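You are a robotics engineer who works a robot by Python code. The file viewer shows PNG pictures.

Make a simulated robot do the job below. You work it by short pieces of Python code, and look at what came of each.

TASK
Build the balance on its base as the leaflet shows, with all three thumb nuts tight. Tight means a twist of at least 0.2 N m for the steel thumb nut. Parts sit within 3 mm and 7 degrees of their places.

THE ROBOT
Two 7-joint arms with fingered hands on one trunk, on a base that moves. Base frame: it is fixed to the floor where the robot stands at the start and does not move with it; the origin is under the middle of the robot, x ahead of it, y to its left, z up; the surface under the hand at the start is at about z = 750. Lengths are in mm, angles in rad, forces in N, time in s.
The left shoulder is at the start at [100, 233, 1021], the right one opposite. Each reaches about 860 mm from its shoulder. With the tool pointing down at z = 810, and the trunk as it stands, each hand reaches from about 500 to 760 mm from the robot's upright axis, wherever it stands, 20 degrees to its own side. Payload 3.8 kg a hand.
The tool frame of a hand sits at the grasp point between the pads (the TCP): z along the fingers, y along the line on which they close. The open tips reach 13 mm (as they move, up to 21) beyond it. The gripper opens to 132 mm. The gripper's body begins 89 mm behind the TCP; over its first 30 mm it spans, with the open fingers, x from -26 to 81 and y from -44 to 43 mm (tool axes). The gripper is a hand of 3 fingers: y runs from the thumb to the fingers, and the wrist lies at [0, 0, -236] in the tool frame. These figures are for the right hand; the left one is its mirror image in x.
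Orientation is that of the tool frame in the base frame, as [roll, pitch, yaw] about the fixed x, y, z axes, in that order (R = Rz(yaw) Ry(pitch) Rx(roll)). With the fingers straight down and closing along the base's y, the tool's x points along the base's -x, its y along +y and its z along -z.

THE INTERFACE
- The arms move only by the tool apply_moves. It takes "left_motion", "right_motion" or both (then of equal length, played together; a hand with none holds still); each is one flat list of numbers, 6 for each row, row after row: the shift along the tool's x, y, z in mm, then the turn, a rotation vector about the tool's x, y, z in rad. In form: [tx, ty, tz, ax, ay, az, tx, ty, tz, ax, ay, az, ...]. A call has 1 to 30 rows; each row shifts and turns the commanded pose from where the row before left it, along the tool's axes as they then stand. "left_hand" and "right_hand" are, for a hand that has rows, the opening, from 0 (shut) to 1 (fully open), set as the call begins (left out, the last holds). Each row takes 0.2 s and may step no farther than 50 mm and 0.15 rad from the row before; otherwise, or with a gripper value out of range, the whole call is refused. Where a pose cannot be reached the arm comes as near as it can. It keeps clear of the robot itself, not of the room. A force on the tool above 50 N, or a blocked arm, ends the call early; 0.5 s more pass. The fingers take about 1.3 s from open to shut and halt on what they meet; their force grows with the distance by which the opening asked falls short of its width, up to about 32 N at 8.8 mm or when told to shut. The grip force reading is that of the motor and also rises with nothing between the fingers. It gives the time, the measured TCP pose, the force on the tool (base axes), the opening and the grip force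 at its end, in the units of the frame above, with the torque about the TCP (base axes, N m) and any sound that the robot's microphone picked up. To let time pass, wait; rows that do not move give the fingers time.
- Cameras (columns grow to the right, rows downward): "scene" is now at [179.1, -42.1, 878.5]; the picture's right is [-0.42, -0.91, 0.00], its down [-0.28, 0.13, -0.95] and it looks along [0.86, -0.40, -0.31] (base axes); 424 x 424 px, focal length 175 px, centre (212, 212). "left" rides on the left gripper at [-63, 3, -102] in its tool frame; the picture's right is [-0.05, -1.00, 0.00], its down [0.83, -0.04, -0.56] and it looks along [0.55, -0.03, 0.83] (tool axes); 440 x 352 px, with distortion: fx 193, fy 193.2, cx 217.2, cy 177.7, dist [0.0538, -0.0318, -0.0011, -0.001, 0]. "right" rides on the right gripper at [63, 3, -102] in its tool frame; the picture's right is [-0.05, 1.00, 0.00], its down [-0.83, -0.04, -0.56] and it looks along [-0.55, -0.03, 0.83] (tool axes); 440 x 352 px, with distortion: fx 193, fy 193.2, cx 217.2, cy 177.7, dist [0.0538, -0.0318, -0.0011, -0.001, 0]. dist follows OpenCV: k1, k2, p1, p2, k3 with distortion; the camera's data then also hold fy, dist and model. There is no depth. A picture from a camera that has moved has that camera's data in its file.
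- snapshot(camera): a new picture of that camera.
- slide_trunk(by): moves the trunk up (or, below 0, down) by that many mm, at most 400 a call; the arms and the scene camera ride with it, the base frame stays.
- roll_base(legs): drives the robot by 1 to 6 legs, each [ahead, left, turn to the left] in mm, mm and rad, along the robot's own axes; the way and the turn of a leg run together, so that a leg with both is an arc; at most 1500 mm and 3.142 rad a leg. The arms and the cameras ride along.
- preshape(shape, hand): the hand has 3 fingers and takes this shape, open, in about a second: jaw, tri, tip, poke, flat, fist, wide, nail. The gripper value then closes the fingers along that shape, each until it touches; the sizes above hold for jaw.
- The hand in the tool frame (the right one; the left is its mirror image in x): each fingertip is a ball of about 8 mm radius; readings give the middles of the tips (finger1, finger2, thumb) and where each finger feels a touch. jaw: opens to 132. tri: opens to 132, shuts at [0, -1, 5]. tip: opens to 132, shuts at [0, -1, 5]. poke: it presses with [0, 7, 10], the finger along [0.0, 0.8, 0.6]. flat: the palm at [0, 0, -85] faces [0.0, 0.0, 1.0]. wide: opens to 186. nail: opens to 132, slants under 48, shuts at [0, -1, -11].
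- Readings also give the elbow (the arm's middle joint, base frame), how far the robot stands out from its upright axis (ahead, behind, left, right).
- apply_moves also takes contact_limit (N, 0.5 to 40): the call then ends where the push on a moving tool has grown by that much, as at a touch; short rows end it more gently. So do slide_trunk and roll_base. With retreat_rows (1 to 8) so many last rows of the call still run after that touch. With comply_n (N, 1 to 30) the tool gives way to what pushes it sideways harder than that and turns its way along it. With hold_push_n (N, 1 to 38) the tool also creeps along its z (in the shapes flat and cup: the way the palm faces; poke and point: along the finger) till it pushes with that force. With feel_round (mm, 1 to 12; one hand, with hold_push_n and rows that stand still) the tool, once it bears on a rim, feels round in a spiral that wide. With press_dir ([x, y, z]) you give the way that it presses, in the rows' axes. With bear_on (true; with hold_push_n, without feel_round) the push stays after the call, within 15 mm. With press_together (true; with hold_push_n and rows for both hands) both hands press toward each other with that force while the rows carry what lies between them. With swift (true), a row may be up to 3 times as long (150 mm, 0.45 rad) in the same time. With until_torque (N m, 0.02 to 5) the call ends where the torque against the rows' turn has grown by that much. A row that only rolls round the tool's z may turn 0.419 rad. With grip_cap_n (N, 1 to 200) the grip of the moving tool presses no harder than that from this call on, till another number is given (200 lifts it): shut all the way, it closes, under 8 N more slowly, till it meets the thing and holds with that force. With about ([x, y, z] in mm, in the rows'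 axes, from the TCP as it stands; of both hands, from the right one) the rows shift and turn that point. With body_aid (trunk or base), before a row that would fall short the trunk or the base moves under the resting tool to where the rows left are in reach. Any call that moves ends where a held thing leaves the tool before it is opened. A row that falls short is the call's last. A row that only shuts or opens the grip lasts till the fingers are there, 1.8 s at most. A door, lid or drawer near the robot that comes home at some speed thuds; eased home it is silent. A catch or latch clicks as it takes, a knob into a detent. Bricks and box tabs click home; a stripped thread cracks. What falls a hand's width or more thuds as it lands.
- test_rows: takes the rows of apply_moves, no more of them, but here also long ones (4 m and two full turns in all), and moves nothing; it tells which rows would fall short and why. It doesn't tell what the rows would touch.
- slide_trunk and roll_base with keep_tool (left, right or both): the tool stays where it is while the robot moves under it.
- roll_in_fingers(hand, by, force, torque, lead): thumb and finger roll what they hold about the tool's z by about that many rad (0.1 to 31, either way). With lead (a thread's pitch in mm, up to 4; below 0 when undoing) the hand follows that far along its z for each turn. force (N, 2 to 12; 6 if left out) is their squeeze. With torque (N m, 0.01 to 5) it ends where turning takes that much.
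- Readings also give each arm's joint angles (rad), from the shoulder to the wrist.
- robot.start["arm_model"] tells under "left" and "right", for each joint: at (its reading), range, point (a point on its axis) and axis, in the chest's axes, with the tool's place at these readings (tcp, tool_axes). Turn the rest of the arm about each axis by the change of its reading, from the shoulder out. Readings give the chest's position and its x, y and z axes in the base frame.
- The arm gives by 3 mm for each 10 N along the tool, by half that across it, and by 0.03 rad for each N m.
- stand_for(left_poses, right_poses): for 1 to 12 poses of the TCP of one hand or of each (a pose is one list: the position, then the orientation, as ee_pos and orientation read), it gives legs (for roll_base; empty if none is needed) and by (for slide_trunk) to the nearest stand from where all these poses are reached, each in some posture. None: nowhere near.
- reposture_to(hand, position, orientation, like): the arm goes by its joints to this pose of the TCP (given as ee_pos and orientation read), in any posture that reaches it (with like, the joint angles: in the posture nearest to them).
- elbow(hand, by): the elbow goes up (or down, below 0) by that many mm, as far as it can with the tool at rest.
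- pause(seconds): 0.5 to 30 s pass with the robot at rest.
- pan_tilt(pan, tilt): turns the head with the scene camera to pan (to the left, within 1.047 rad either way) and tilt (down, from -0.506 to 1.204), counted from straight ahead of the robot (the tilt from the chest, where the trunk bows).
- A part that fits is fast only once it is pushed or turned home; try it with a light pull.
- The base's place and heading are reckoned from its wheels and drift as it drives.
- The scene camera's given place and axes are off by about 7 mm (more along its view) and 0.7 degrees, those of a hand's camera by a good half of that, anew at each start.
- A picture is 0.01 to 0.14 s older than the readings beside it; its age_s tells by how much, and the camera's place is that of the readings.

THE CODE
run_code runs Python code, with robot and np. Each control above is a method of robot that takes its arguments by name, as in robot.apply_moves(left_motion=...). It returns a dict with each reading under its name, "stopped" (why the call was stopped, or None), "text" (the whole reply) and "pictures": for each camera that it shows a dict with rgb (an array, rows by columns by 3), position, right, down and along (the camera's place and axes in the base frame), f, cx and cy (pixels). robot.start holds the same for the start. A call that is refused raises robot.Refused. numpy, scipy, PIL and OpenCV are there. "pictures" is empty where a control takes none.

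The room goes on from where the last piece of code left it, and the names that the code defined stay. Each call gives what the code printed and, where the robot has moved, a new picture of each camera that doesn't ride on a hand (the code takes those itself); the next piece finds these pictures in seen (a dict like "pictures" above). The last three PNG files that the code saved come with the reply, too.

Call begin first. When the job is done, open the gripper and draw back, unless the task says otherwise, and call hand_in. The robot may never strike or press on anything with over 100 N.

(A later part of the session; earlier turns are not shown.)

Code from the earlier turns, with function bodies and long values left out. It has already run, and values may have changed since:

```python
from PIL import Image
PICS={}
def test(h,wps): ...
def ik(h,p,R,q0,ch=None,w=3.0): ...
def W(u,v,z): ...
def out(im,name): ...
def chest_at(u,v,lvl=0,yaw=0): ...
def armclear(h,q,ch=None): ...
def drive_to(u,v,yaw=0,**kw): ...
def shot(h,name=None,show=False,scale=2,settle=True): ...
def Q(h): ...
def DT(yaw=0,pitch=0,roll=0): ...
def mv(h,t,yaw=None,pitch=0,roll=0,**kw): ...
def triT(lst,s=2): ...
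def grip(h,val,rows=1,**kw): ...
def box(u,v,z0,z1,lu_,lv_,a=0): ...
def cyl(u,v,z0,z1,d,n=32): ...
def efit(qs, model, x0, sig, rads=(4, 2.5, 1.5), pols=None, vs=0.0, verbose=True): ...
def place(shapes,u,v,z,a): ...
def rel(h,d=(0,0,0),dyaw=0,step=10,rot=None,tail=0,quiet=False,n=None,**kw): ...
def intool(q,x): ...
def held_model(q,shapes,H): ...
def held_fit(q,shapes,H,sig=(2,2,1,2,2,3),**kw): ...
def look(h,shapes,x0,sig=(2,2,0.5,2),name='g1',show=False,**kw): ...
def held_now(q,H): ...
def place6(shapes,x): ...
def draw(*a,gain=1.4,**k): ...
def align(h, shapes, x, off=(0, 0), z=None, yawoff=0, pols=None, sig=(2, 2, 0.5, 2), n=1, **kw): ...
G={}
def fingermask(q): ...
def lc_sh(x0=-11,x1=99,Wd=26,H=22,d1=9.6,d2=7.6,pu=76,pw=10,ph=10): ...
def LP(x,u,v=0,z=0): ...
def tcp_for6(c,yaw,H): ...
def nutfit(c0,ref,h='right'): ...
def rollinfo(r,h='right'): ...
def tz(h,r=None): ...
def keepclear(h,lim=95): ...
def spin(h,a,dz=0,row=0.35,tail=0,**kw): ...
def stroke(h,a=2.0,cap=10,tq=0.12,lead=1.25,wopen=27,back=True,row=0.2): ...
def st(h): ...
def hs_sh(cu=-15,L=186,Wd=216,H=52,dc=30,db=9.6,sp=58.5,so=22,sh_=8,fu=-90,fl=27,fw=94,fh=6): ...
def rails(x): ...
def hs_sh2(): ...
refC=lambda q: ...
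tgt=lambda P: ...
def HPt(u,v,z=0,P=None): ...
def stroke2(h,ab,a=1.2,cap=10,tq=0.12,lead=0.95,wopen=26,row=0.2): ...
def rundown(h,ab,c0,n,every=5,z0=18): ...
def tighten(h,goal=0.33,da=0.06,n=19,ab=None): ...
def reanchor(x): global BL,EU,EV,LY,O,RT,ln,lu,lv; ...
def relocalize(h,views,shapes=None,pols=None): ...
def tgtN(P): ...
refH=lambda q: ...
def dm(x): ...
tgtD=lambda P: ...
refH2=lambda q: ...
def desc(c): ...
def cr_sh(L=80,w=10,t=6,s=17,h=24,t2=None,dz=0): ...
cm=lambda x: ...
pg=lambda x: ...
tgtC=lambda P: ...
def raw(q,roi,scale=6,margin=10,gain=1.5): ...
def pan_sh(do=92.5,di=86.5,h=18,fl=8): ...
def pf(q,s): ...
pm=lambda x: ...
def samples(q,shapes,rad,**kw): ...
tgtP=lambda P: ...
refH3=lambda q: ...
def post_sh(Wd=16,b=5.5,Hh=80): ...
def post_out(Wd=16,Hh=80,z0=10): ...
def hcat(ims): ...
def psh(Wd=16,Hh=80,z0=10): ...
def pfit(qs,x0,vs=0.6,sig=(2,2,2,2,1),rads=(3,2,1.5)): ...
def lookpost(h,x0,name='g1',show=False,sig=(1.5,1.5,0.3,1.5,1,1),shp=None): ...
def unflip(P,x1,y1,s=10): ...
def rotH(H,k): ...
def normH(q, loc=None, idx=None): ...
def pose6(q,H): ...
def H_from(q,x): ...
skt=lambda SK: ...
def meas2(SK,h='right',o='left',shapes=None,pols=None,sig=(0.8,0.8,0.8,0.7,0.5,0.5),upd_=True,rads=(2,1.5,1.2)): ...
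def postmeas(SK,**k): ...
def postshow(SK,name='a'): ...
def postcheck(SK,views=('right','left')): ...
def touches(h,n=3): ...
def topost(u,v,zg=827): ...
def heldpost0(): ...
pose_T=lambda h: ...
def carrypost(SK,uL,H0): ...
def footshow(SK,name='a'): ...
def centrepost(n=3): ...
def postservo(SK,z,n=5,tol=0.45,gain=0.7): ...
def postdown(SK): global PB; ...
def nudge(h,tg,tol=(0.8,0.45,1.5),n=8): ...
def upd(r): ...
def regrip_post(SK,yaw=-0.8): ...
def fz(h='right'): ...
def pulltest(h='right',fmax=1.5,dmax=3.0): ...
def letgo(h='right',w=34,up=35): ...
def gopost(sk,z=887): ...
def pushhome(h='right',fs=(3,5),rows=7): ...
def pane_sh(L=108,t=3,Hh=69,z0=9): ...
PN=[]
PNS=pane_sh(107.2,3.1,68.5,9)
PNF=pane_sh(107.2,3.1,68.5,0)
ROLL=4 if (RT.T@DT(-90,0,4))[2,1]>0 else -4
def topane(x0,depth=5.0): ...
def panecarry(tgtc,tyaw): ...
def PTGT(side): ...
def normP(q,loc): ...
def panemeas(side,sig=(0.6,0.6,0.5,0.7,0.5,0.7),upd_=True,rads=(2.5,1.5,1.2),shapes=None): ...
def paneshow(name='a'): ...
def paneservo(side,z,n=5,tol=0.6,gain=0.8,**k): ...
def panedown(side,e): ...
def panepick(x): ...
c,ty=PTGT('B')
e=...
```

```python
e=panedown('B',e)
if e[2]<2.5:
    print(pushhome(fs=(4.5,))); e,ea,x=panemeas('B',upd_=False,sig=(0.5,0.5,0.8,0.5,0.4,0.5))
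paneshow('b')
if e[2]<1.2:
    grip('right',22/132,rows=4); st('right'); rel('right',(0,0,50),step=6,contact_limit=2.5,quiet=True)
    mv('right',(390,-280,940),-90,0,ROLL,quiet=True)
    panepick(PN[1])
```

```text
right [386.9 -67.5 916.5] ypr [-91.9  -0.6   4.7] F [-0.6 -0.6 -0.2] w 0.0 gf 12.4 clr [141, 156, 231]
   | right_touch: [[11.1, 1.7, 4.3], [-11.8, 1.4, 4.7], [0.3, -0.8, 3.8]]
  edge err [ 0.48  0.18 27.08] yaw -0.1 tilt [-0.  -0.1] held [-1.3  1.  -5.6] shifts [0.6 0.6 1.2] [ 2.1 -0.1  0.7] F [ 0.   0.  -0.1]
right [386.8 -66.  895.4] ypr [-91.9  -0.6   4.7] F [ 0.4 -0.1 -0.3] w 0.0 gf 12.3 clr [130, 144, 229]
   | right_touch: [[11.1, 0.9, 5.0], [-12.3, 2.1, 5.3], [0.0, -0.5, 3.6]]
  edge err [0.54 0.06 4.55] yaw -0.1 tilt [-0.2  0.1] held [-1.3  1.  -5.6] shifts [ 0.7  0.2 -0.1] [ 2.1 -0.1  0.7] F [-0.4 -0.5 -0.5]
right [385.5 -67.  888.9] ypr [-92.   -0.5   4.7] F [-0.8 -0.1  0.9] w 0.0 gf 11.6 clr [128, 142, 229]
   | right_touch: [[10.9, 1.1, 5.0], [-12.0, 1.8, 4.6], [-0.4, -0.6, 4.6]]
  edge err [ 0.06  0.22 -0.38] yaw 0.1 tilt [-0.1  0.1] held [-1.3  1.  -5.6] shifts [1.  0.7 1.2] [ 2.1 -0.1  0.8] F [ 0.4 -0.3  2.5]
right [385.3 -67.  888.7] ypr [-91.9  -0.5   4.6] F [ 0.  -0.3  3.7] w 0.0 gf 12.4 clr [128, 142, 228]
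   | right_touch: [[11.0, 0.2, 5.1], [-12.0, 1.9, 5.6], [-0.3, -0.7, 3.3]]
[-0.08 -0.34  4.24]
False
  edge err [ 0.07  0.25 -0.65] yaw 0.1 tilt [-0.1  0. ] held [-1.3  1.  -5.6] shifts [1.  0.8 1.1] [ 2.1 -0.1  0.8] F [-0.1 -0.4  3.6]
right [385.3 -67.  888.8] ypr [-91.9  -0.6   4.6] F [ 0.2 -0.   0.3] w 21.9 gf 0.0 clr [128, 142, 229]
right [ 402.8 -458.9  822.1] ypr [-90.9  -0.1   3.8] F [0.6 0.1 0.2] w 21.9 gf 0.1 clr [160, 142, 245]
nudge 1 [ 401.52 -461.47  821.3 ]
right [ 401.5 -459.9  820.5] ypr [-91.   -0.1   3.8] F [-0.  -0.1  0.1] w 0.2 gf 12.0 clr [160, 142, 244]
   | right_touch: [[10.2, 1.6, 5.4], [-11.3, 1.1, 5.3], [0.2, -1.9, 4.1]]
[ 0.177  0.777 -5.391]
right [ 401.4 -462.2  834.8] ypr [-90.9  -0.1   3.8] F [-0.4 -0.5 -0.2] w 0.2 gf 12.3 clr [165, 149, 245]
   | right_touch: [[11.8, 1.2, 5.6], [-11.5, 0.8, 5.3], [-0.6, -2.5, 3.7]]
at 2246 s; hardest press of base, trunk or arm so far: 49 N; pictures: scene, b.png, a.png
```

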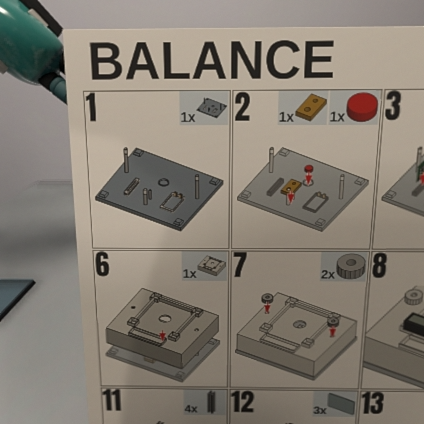

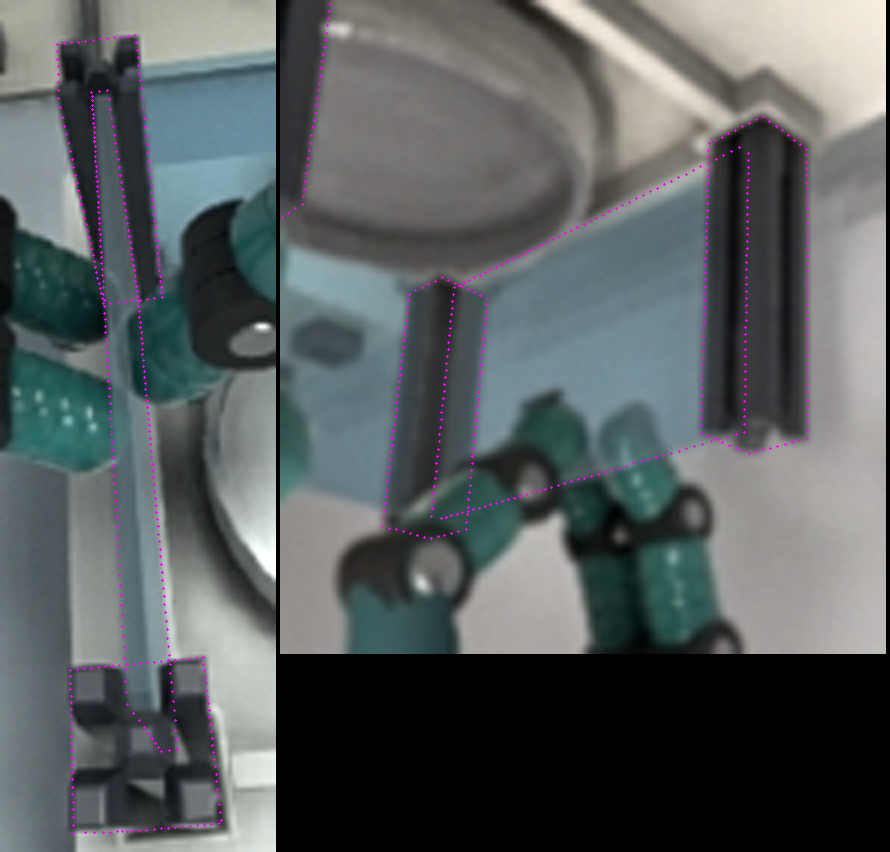

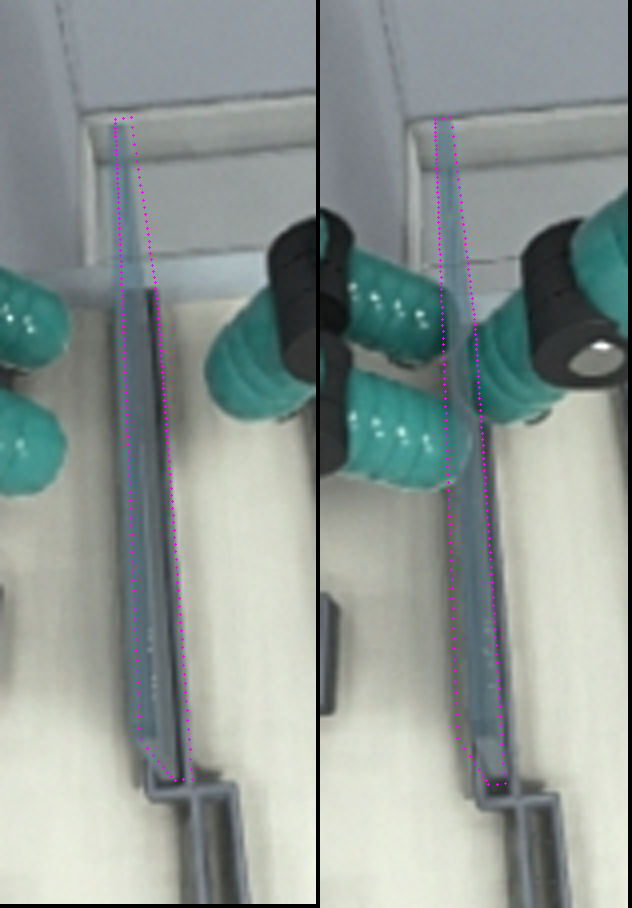

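```python
mv('left',(320,135,940),110,-38,quiet=True); mv('left',(329,125,930),90,-40,step=15,contact_limit=3)
c,ty=PTGT('L')
panecarry(c+[0,0,70+22],ty)
panemeas('L',sig=(1.5,1.5,1,2,1,2),rads=(4,2.5,1.5)); paneshow('b')
e=paneservo('L',74); paneshow()
```

```text
left [328.7 124.1 930. ] ypr [ 89.9 -39.9   0.2] F [ 0.3 -0.4  0.4] w 80.7 gf 0.0 clr [326, 351, 262]
right [330.5  -8.7 981.3] ypr [-1.  -0.2  3.8] F [ 0.3  0.1 -0.5] w 0.2 gf 11.9 clr [156, 176, 193]
   | right_touch: [[11.0, 1.1, 5.3], [-11.9, 0.7, 3.8], [0.7, -1.6, 3.3]]
  edge err [ 1.23 -0.39 91.84] yaw 0.9 tilt [-0.3  0.9] held [-0.5  0.4 -5. ] shifts [0.7 0.4 1.7] [ 1.5 -1.5  0.7] F [-0.2 -0.  -0.1]
  edge err [ 1.2  -0.48 91.79] yaw 0.8 tilt [-0.3  0.9] held [-0.5  0.4 -5. ] shifts [0.7 0.4 1.7] [ 1.5 -1.5  0.8] F [ 0.2 -0.4 -0.5]
  edge err [ 0.66  0.26 75.96] yaw 0.3 tilt [-0.3  0.1] held [-0.5  0.4 -5. ] shifts [0.4 0.7 0.6] [ 1.5 -1.5  0.7] F [ 0. -0.  0.]
  edge err [-0.29  0.13 73.87] yaw 0.4 tilt [-0.3 -0. ] held [-0.7  0.4 -5.1] shifts [ 1.1 -0.1  1.9] [ 1.5 -1.5  0.7] F [-0.7  0.  -0.4]
at 2267 s; hardest press of base, trunk or arm so far: 49 N; pictures: scene, b.png, a.png
```

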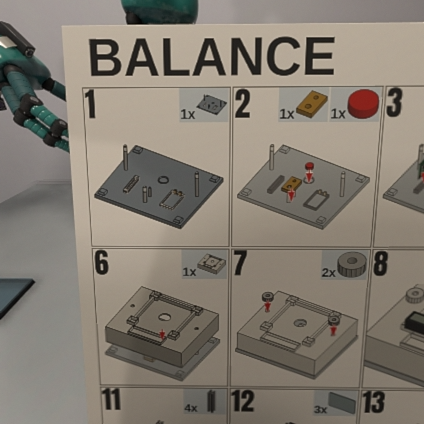

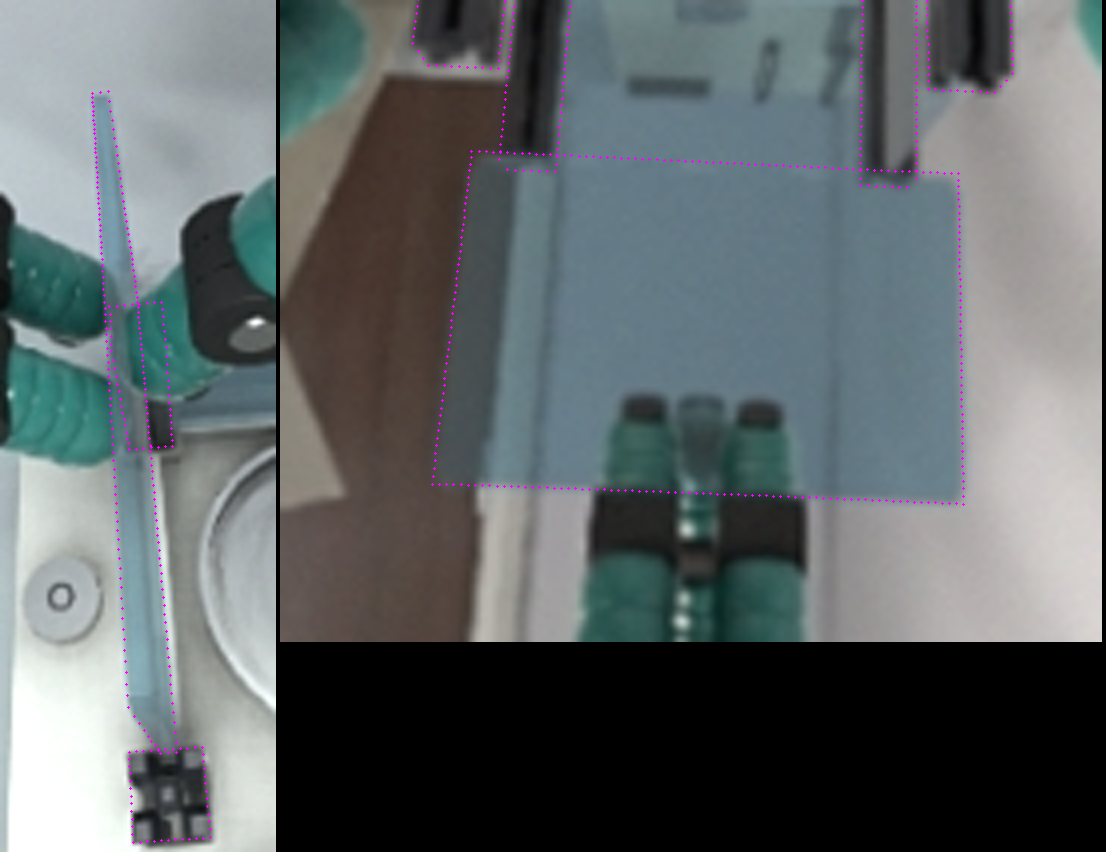

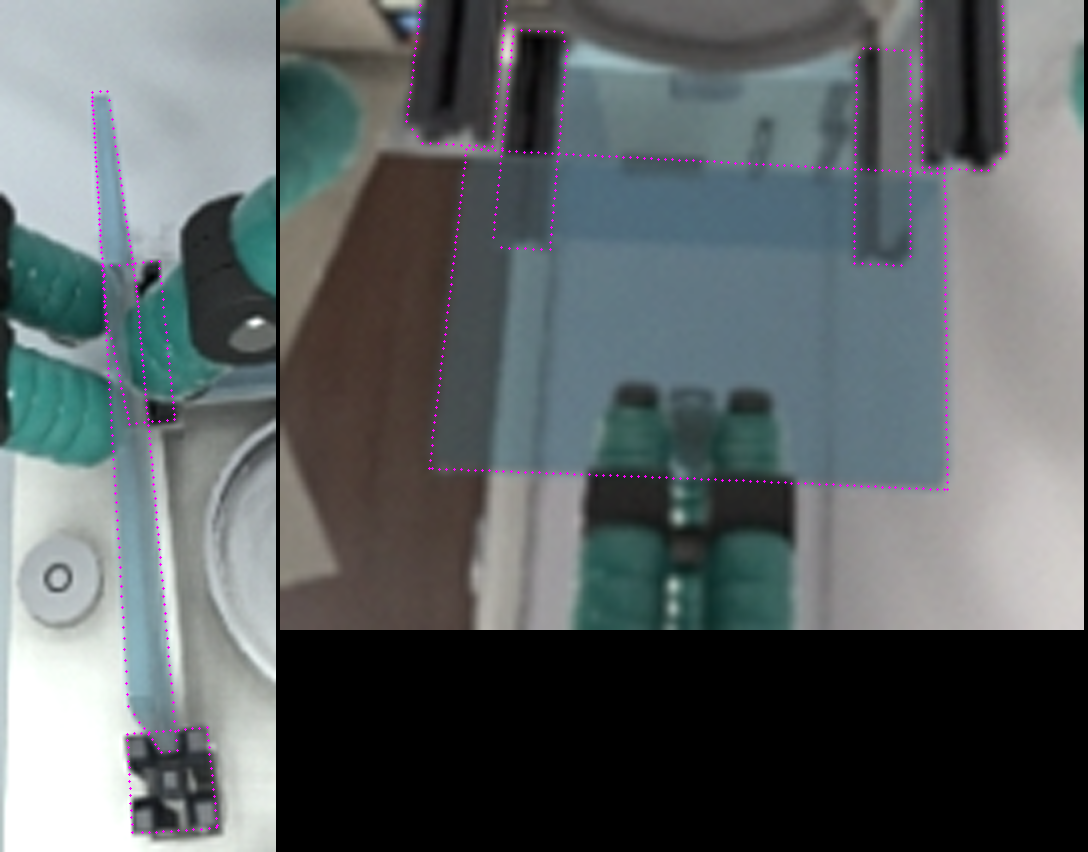

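```python
r=rel('right',(0.1,0,-20),step=1.2,contact_limit=2.2)
e,ea,x=panemeas('L',upd_=False)
if not r['stopped']:
    e=panedown('L',e)
    if e[2]<2.5:
        print(pushhome(fs=(4.5,))); e,ea,x=panemeas('L',upd_=False,sig=(0.5,0.5,0.8,0.5,0.4,0.5))
paneshow('b')
if e[2]<1.2:
    grip('right',22/132,rows=4); st('right'); rel('right',(0,0,50),step=6,contact_limit=2.5,quiet=True)
    mv('right',(320,-67,945),0,quiet=True); grip('right',110/132,rows=4); q=shot('right','g1',show=True)
```

```text
right [328.9  -9.9 942.2] ypr [-1.5 -0.1  4.7] F [-0.5 -0.3 -0.5] w 0.2 gf 12.0 clr [140, 158, 183]
   | right_touch: [[11.3, 0.5, 4.7], [-11.4, 1.0, 3.9], [-0.1, -1.9, 3.8]]
  edge err [ 0.63  0.08 52.32] yaw 0.3 tilt [-0.2 -0. ] held [-0.7  0.4 -5.1] shifts [0.9 0.3 1. ] [ 1.5 -1.5  0.7] F [ 0.1 -0.2 -0.5]
right [328.   -9.9 917.4] ypr [-1.6 -0.1  4.8] F [-0.2 -0.8 -0.5] w 0.2 gf 12.3 clr [128, 145, 182]
   | right_touch: [[11.3, 0.9, 5.0], [-12.3, 2.9, 6.1], [-0.5, -1.9, 3.7]]
  edge err [-0.17  0.15 27.14] yaw 0.4 tilt [-0.2  0.4] held [-0.7  0.4 -5.1] shifts [0.9 0.5 1.3] [ 1.5 -1.4  0.8] F [-0.2  0.  -0.3]
right [328.3 -10.  895. ] ypr [-1.6 -0.2  4.7] F [ 0.3  0.7 -0.1] w 0.2 gf 11.8 clr [118, 134, 183]
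   | right_touch: [[10.2, 1.8, 4.7], [-11.1, 1.9, 5.0], [0.1, -2.4, 4.5]]
  edge err [0.29 0.24 5.75] yaw 0.4 tilt [-0.3 -0.2] held [-0.7  0.4 -5.1] shifts [0.  0.5 1.6] [ 1.4 -1.4  0.8] F [ 0.2 -0.2 -0.3]
right [328.8  -8.2 888.6] ypr [-1.6 -0.1  4.7] F [-0.9 -1.   1.1] w 0.8 gf 12.4 clr [114, 130, 182]
   | right_touch: [[10.9, 1.2, 3.7], [-12.4, 1.7, 3.9], [0.1, -2.6, 3.9]]
  edge err [-0.27  0.43 -1.33] yaw 0.4 tilt [-0.3 -0. ] held [-0.7  0.4 -5.1] shifts [1.2 0.1 1.6] [ 1.5 -1.3  0.9] F [-0.3 -0.6  1.3]
right [328.7  -8.2 888.2] ypr [-1.6 -0.1  4.7] F [-0.2 -0.5  4.1] w 1.0 gf 12.0 clr [114, 130, 182]
   | right_touch: [[11.1, 0.6, 3.7], [-11.4, 1.3, 4.1], [0.0, -2.8, 3.8]]
[-0.07 -0.58  3.69]
False
  edge err [-0.44  0.26 -0.63] yaw 0.4 tilt [-0.3  0. ] held [-0.7  0.4 -5.1] shifts [ 1.  -0.1  2.5] [ 1.5 -1.3  0.9] F [ 0.2 -0.4  3.6]
right [328.7  -8.2 888.3] ypr [-1.6 -0.2  4.7] F [-0.2 -0.2  0.2] w 22.9 gf 0.2 clr [114, 130, 182]
at 2294 s; hardest press of base, trunk or arm so far: 49 N; pictures: scene, b.png, g1.png
```

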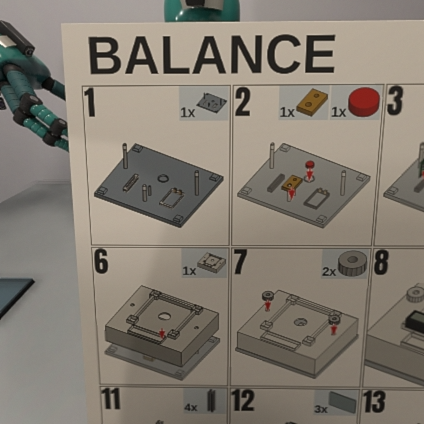

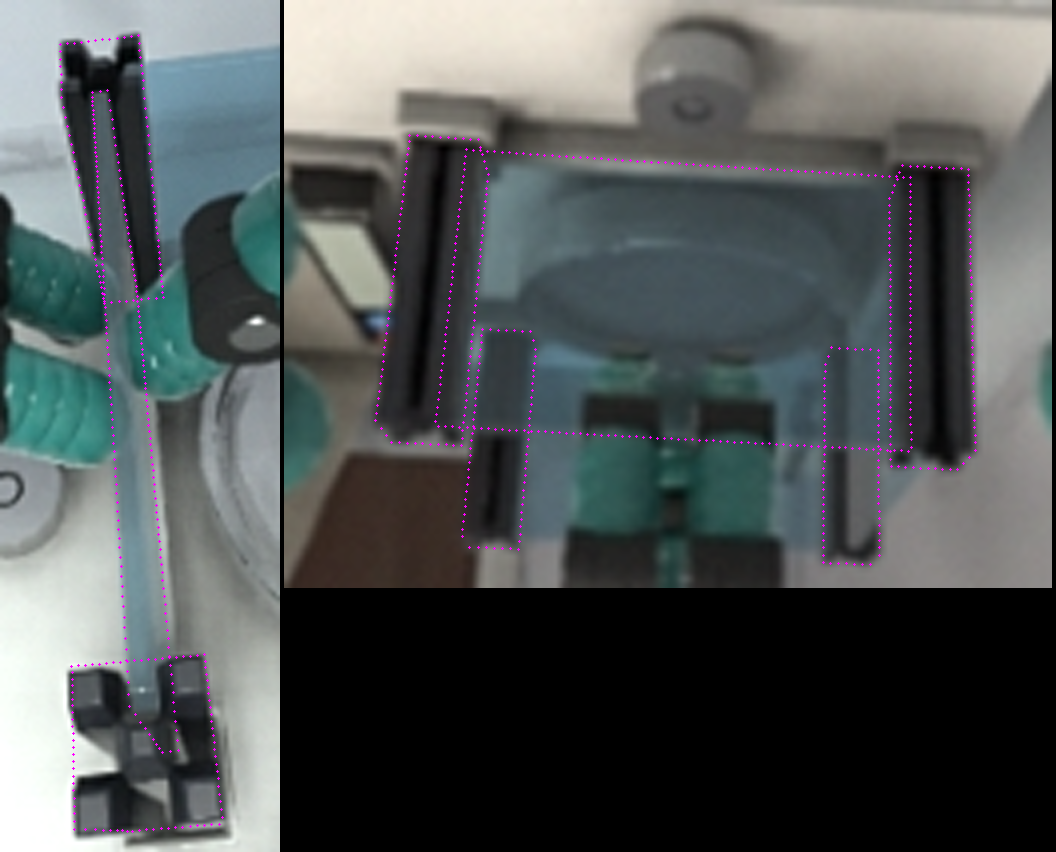

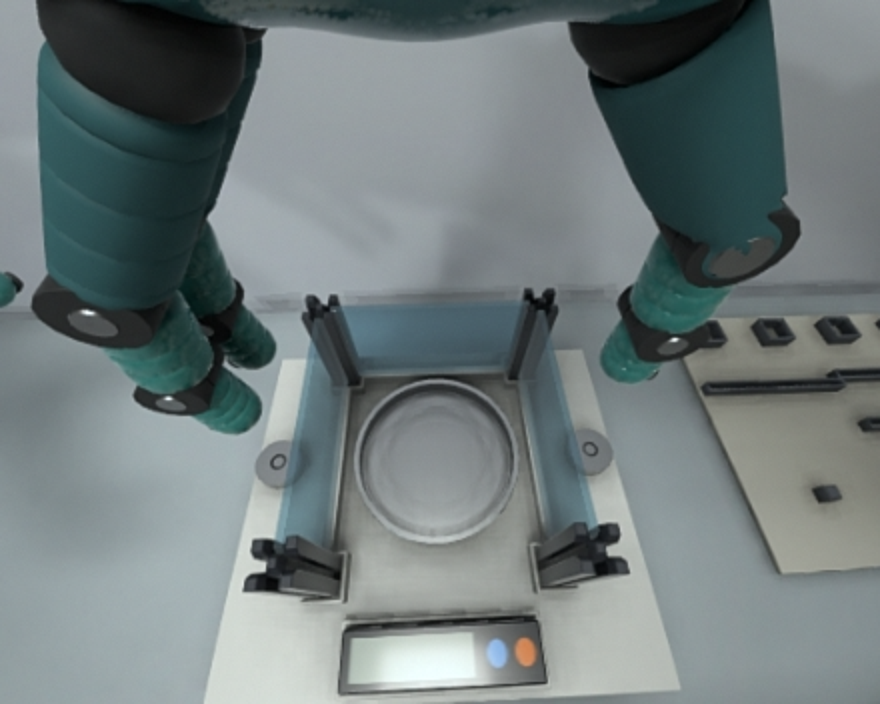

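```python
mv('right',(330,-330,1000),0)
mv('left',(260,230,930),90,0)
for yaw in (90,45,0):
    print(yaw,test('left',[(W(180,262,880),DT(yaw)),(W(97,262,850),DT(yaw)),(W(97,262,770),DT(yaw))]).split('\n')[0][:200])
for bu,bv in ((-177,-78),(-215,-60),(-230,-20),(-215,-100)):
    ch=chest_at(bu,bv,-50); o=[]
    for k,t in {'lid':(97,262,770),'lidh':(97,262,840),'top':(329,-67,915),'toph':(329,-67,950)}.items():
        q,e,m=ik('left',W(*t),DT(90),Q('left'),ch); o.append('%s e%.0f q4 %.2f m%.2f c%d'%(k,e,q[3],m,min(armclear('left',q,ch))))
    print(bu,bv,' | '.join(o))
```

```text
right [ 328.9 -330.4 1000.7] ypr [-0.2 -0.2  0.1] F [ 0.8 -0.4 -0.7] w 109.9 gf 0.1 clr [193, 200, 198]
left [261.3 228.5 930.6] ypr [90.2  0.  -0.3] F [0.3 0.1 0.4] w 80.7 gf 0.0 clr [326, 302, 258]
90 every row is in reach
45 every row is in reach
0 every row is in reach
-177 -78 lid e0 q4 2.43 m0.09 c266 | lidh e0 q4 2.49 m0.02 c266 | top e0 q4 1.50 m0.66 c183 | toph e0 q4 1.49 m0.62 c185
-215 -60 lid e0 q4 2.35 m0.16 c266 | lidh e0 q4 2.42 m0.09 c266 | top e0 q4 1.26 m0.63 c183 | toph e0 q4 1.25 m0.59 c185
-230 -20 lid e0 q4 2.34 m0.17 c266 | lidh e0 q4 2.42 m0.09 c266 | top e0 q4 1.03 m0.60 c183 | toph e0 q4 1.02 m0.56 c185
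-215 -100 lid e0 q4 2.29 m0.22 c266 | lidh e0 q4 2.35 m0.16 c266 | top e0 q4 1.36 m0.64 c183 | toph e0 q4 1.35 m0.60 c185
at 2298 s; hardest press of base, trunk or arm so far: 49 N; pictures: scene
```

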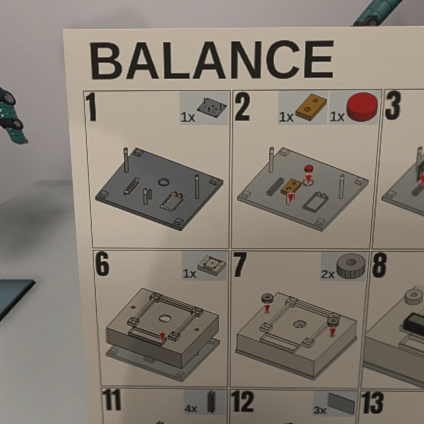

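```python
drive_to(-217,-85); st('left'); st('right')
grip('left',100/132,rows=2)
mv('left',(120,262,860),90,step=20); q=shot('left','y1',show=True)
mv('left',(105,255,810),90,step=12,contact_limit=3); q=shot('left','y2',show=True)
mv('left',(170,262,810),40,step=15,contact_limit=3,quiet=True)
mv('left',(200,262,795),0,step=15,contact_limit=3); q=shot('left','y3',show=True)
```

```text
base [-216.3  -84.    -0.1] None []
left [219.6 225.2 928.7] ypr [90.4 -0.1 -0.1] F [-0.6 -0.8  0.9] w 80.7 gf 0.1 clr [354, 290, 242]
right [ 290.5 -333.2 1001. ] ypr [ 0.1 -0.2  0. ] F [-0.2  0.4 -0.2] w 109.9 gf 0.0 clr [211, 199, 166]
left [118.6 261.6 859.7] ypr [89.9 -0.2  0.2] F [-0.4  0.3 -0.5] w 99.4 gf 0.0 clr [353, 280, 265]
left [105.9 256.3 810.6] ypr [89.9 -0.1 -0.3] F [0.5 0.2 0.2] w 99.4 gf 0.0 clr [353, 267, 261]
left [200.5 261.6 796.3] ypr [-0.2  0.1  0.3] F [ 0.1  0.3 -0.7] w 99.4 gf 0.1 clr [355, 272, 271]
at 2312 s; hardest press of base, trunk or arm so far: 49 N; pictures: scene, y1.png, y2.png, y3.png
```

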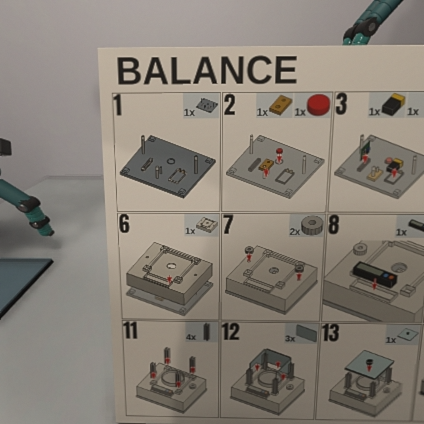

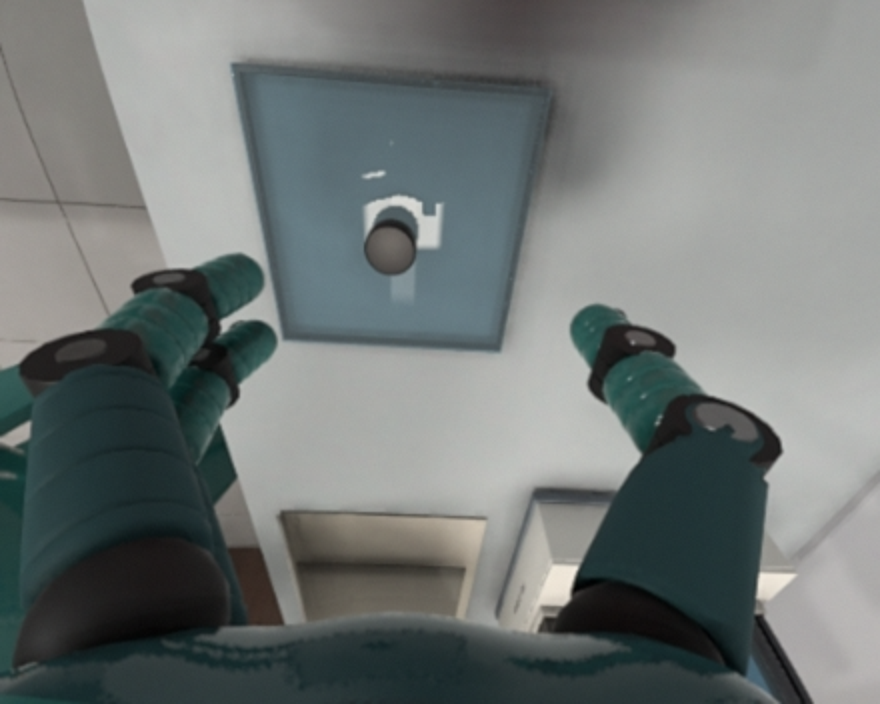

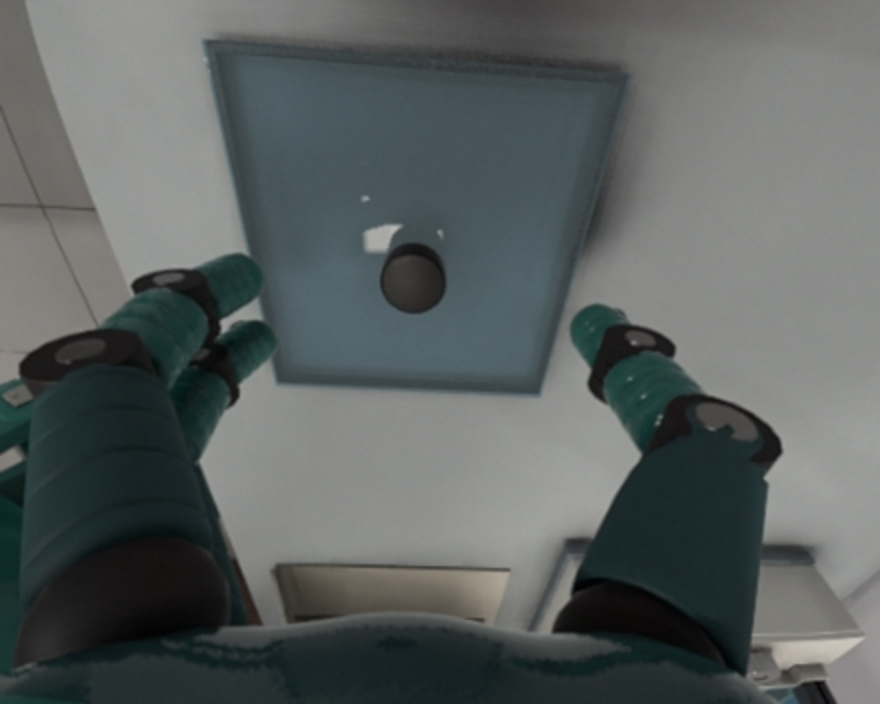

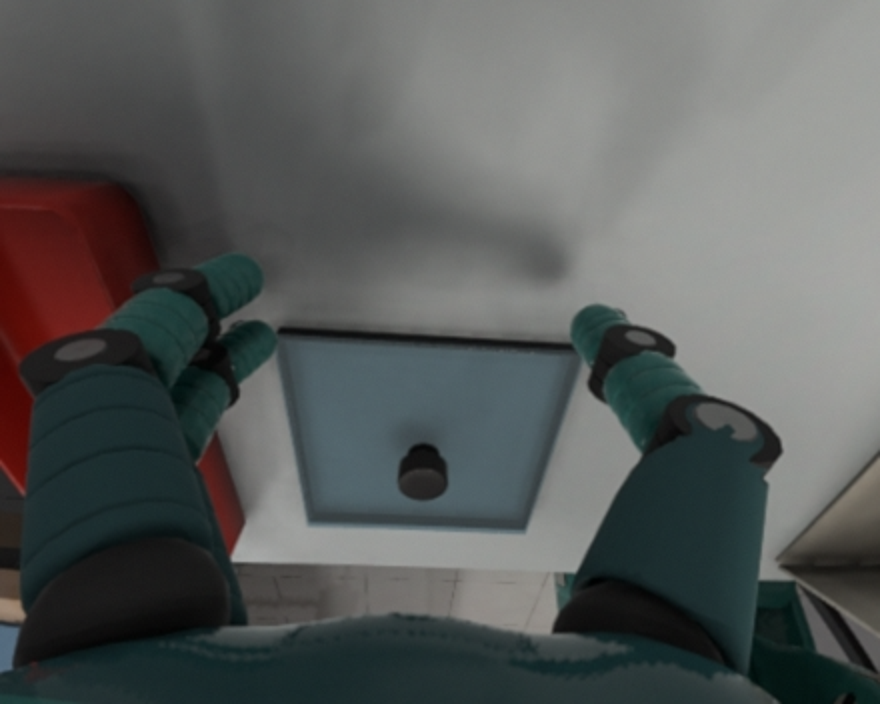

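```python
mv('left',(150,262,830),45,step=15,quiet=True); mv('left',(100,262,830),90,step=15,quiet=True)
qs=[PICS[n] for n in ('y1','y2','y3')]
def lid_sh(L=140,h=8,d=24,z0=20,z1=30,dn=14): return [box(0,0,0,h,L,L),cyl(0,0,z0,z1,d),cyl(0,0,h,z0,dn)]
LPOL=[(1,1,1),(0,1,1),(0,1,1)]
print(triT([('y1',391,250),('y2',413,283),('y3',423,485)]))
print(triT([('y1',283,339),('y2',276,383),('y3',526,532)]))
lm=lambda x:place(lid_sh(*x[4:10]),*x[:4])
x=efit(qs,lambda x:lm(x)[:2],[97,262,750.5,-1,140,8,24,22,30,14],[3,3,0.4,2,3,3,2,4,4,0.1],rads=(6,4,2.5,1.5),pols=LPOL[:2],vs=0.7); XL_=x
out(hcat([draw(qs[1],lm(x),4,8,gain=1.6),draw(qs[2],lm(x),4,8,gain=1.6)]),'a')
out(hcat([raw(qs[2],lm(x)[1],14,14,gain=3),draw(qs[2],lm(x),14,14,gain=3,roi=lm(x)[1])]),'b')
```

```text
(array([101.1, 258.4, 780. ]), [0.8, 0.6, 0.5])
(array([ 29.3, 188.9, 757.7]), [1.0, 0.8, 0.4])
fit [100.97 258.63 750.38  -0.79 138.38  10.34  25.33  21.44  31.45  14.  ] sd [0.36 0.35 0.31 0.03 0.38 0.3  0.18 0.53 0.4  0.08] n [366, 417, 330] rms 0.18 [-0.6  0.6  0.5  0.7 -0.4 -0.6  0.1 -0.4 -0.3]
at 2315 s; hardest press of base, trunk or arm so far: 49 N; pictures: scene, a.png, b.png
```

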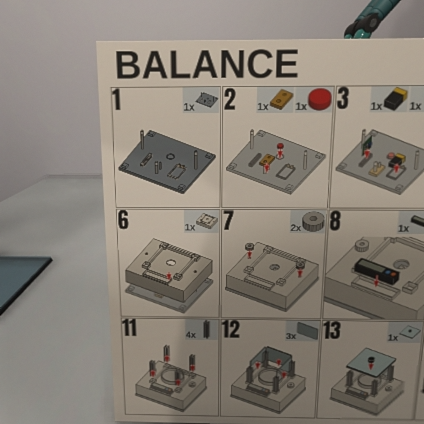

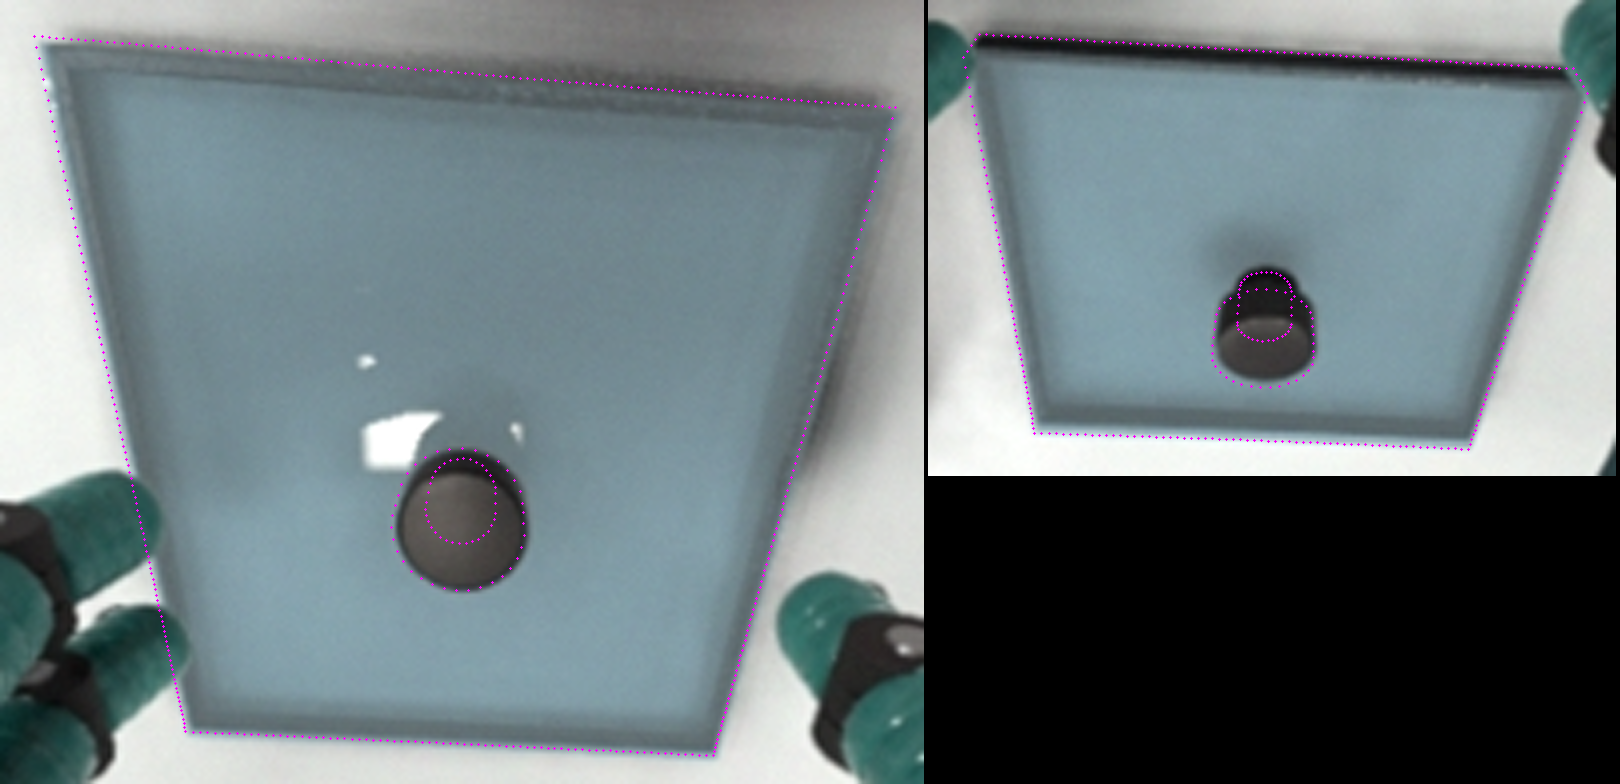

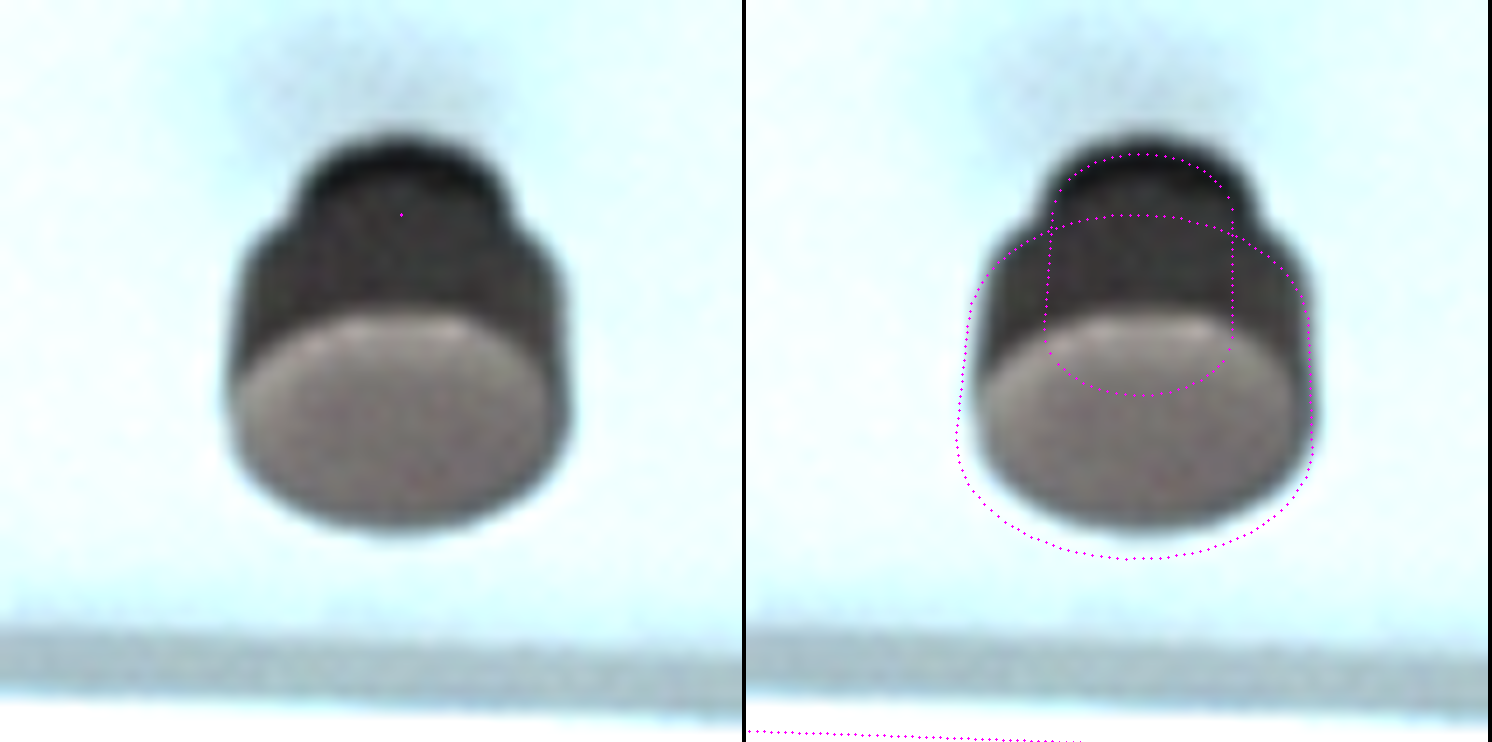

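```python
x=efit(qs,lm,[101,258.5,750.6,-0.8,140,7.5,24,19.5,29.5,16],[3,3,0.4,1,1,1.5,1,1.5,1.5,1],rads=(2.5,2,1.3),pols=[(1,1,1),(0,1,1),(0,1,1)],vs=0.7); XL_=x
LS=lid_sh(*x[4:10])[:2]; LPO=LPOL[:2]
out(hcat([draw(q,[P+o for P in lm(x)],4,8,gain=1.6) for q,o in zip(qs[1:],efit.off[1:])]),'b')
grip('left',42/132,rows=4)
xl=align('left',LS,x[:4],off=(0,0),z=800,yawoff=90,pols=LPO,sig=(2,2,0.5,1),contact_limit=3)
q,xl,t=look('left',LS,xl,sig=(2,2,0.5,1),pols=LPO,show=True); print(q['tips'])
```

```text
fit [100.67 257.76 750.91  -0.73 141.29   5.62  25.64  17.5   27.94  18.13] sd [0.36 0.35 0.3  0.03 0.36 0.31 0.15 0.44 0.27 0.32] n [371, 432, 339] rms 0.18 [-0.7  0.2  0.4  0.9 -0.7  0.1 -0.2  0.4  0.5]
fit [100.45 257.94 751.55  -0.68] sd [0.05 0.07 0.11 0.07] n [314] rms 0.16 
  tcp [ 99.8 262.3 830.9] part-tcp [  0.67  -4.41 -79.31] yaw [89.58 -0.16 -0.01]
left [101.1 259.  800.7] ypr [89.6 -0.2 -0. ] F [ 1.2 -0.1  0.3] w 41.0 gf 0.1 clr [354, 270, 264]
fit [101.37 258.6  751.57  -0.49] sd [0.05 0.05 0.08 0.06] n [420] rms 0.18 
  tcp [100.6 259.4 800.9] part-tcp [  0.79  -0.77 -49.35] yaw [89.62 -0.26 -0.  ]
[[-12.2  28.5   5. ]
 [ 12.1  29.4   6. ]
 [  0.1 -29.6   4.1]]
at 2320 s; hardest press of base, trunk or arm so far: 49 N; pictures: scene, b.png, g1.png
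```

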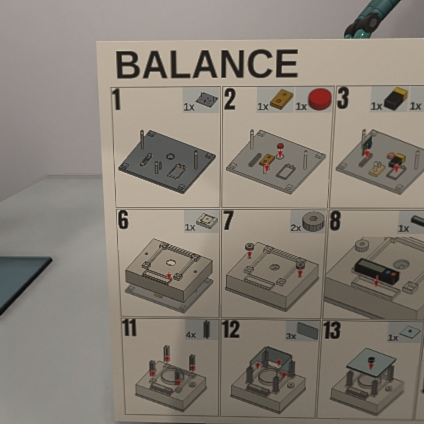

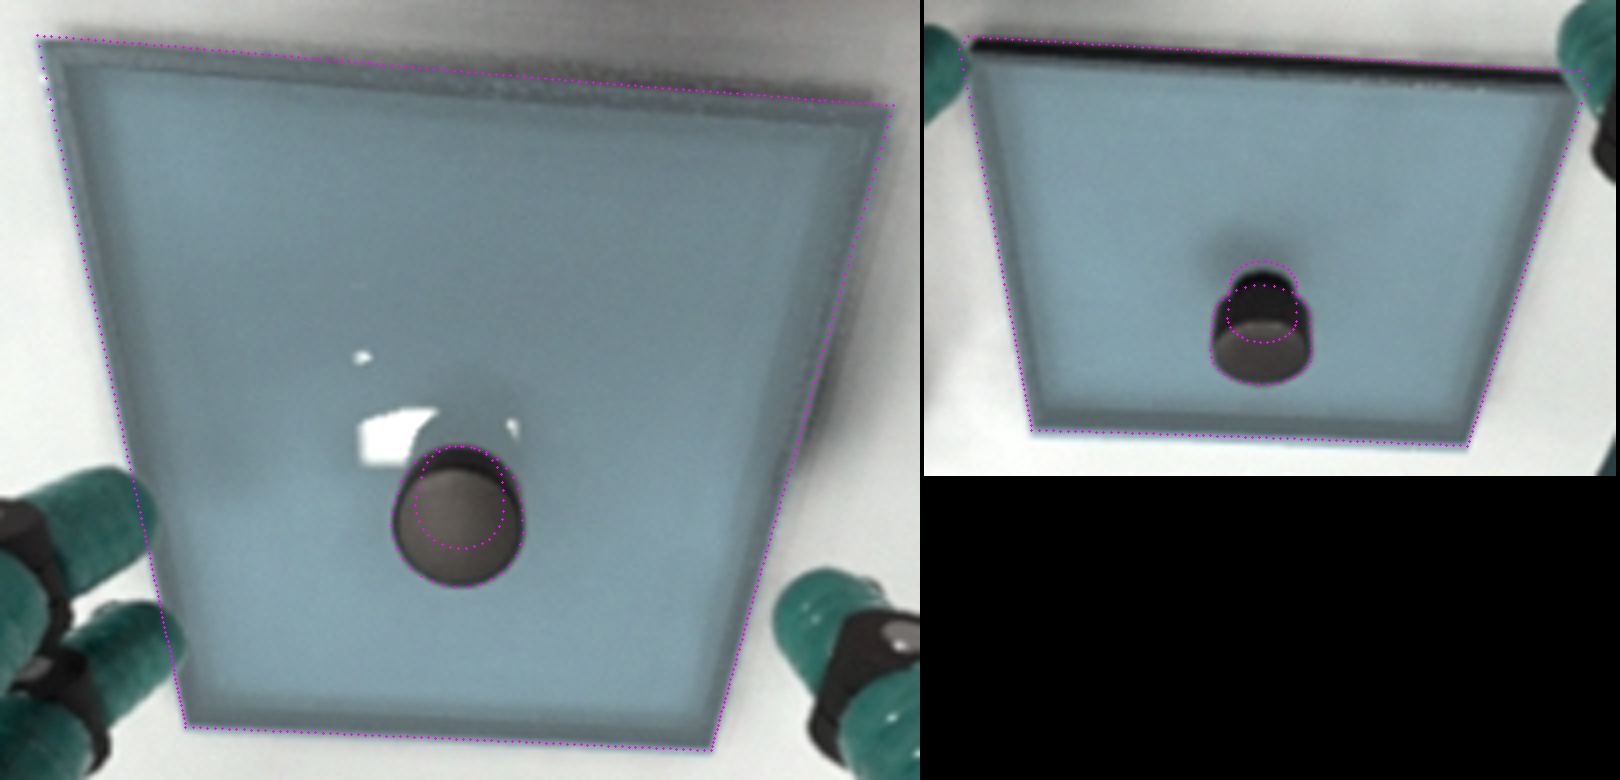

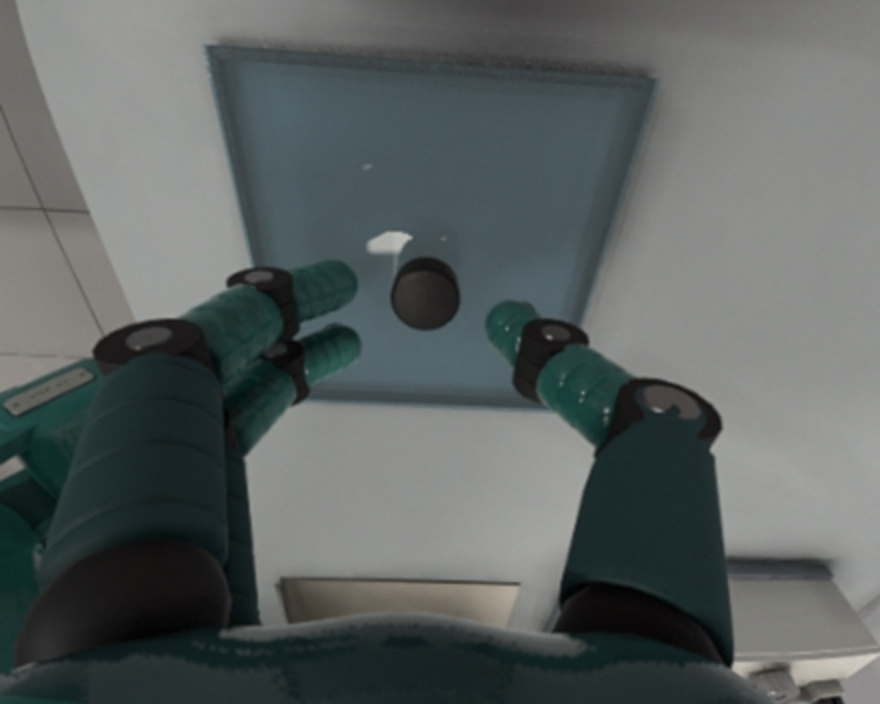

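```python
LS=lid_sh(140,7.3,25.2,18.5,29)[:2]
xl=align('left',LS,xl,off=(2,0),z=786,yawoff=90,pols=LPO,sig=(2,2,0.5,1),contact_limit=3)
q,xl,t=look('left',LS,xl,sig=(2,2,0.5,1),pols=LPO)
nudge('left',(xl[0]+2,xl[1],xl[2]+28),tol=(0.8,0.6,0.9),n=6)
grip('left',0,rows=6,grip_cap_n=6); st('left')
grip('left',0,rows=3,grip_cap_n=16); st('left')
q,xl,t=look('left',LS,xl,sig=(2,2,0.5,1),pols=LPO); G['H']=intool(q,xl); print(q['tips'])
rel('left',(0,0,6),step=1.5,tail=3)
q=shot('left','g1',show=True); H,sh=held_fit(q,LS,G['H'],pols=LPO,sig=(1,1,1,2,2,2),rads=(4,2.5,1.5)); print(held_now(q,H),q['tips'])
out(draw(q,sh,3,8,gain=1.5),'a')
```

```text
fit [101.3  259.11 751.28  -0.56] sd [0.05 0.06 0.08 0.06] n [406] rms 0.21 
  tcp [100.6 259.4 801. ] part-tcp [  0.72  -0.26 -49.68] yaw [89.62 -0.26 -0.  ]
left [101.9 258.9 785. ] ypr [89.6 -0.2 -0. ] F [-0.6  0.3  0.2] w 41.0 gf 0.0 clr [354, 268, 264]
fit [100.48 258.09 750.65  -0.82] sd [0.05 0.06 0.07 0.06] n [387] rms 0.20 
  tcp [101.8 258.6 785.9] part-tcp [ -1.36  -0.49 -35.24] yaw [89.62 -0.2   0.  ]
nudge 1 [102.1  257.89 779.3 ]
left [102.2 257.9 779.2] ypr [89.1 -0.3  0.1] F [ 0.1 -0.1  0.2] w 16.8 gf 6.3 clr [358, 266, 263]
   | left_touch: [[-8.2, 12.2, 5.2], [7.4, 10.7, 5.3], [-0.6, -11.0, 4.4]]
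left [102.1 258.  779. ] ypr [89.1 -0.3  0.1] F [ 0.3  0.3 -0. ] w 17.4 gf 16.0 clr [358, 266, 263]
   | left_touch: [[-8.5, 12.4, 5.0], [6.2, 10.8, 4.4], [-1.4, -10.8, 3.6]]
fit [100.46 258.62 751.12  -0.38] sd [0.04 0.04 0.05 0.05] n [370] rms 0.16 
  tcp [102.3 257.8 780. ] part-tcp [ -1.82   0.83 -28.91] yaw [89.09 -0.34  0.14]
[[-12.1  16.4   5.6]
 [ 12.   14.5   5. ]
 [  0.9 -17.2   3.3]]
left [102.9 257.8 785. ] ypr [89.1 -0.3  0.1] F [-0.1 -0.1 -1. ] w 17.3 gf 15.8 clr [358, 267, 263]
   | left_touch: [[-8.9, 12.0, 5.3], [8.2, 11.1, 5.2], [-0.9, -10.7, 3.8]]
fit [ 0.14 -0.13  0.02  0.39  0.44 -0.15] sd [0.04 0.06 0.05 0.11 0.06 0.05] n [376] rms 0.16 
(array([101.868, 258.074, 756.931]), array([-0.42 , -0.376, -0.177])) [[-12.1  16.4   5.6]
 [ 12.   14.5   5. ]
 [  0.9 -17.2   3.3]]
at 2330 s; hardest press of base, trunk or arm so far: 49 N; pictures: scene, g1.png, a.png
```

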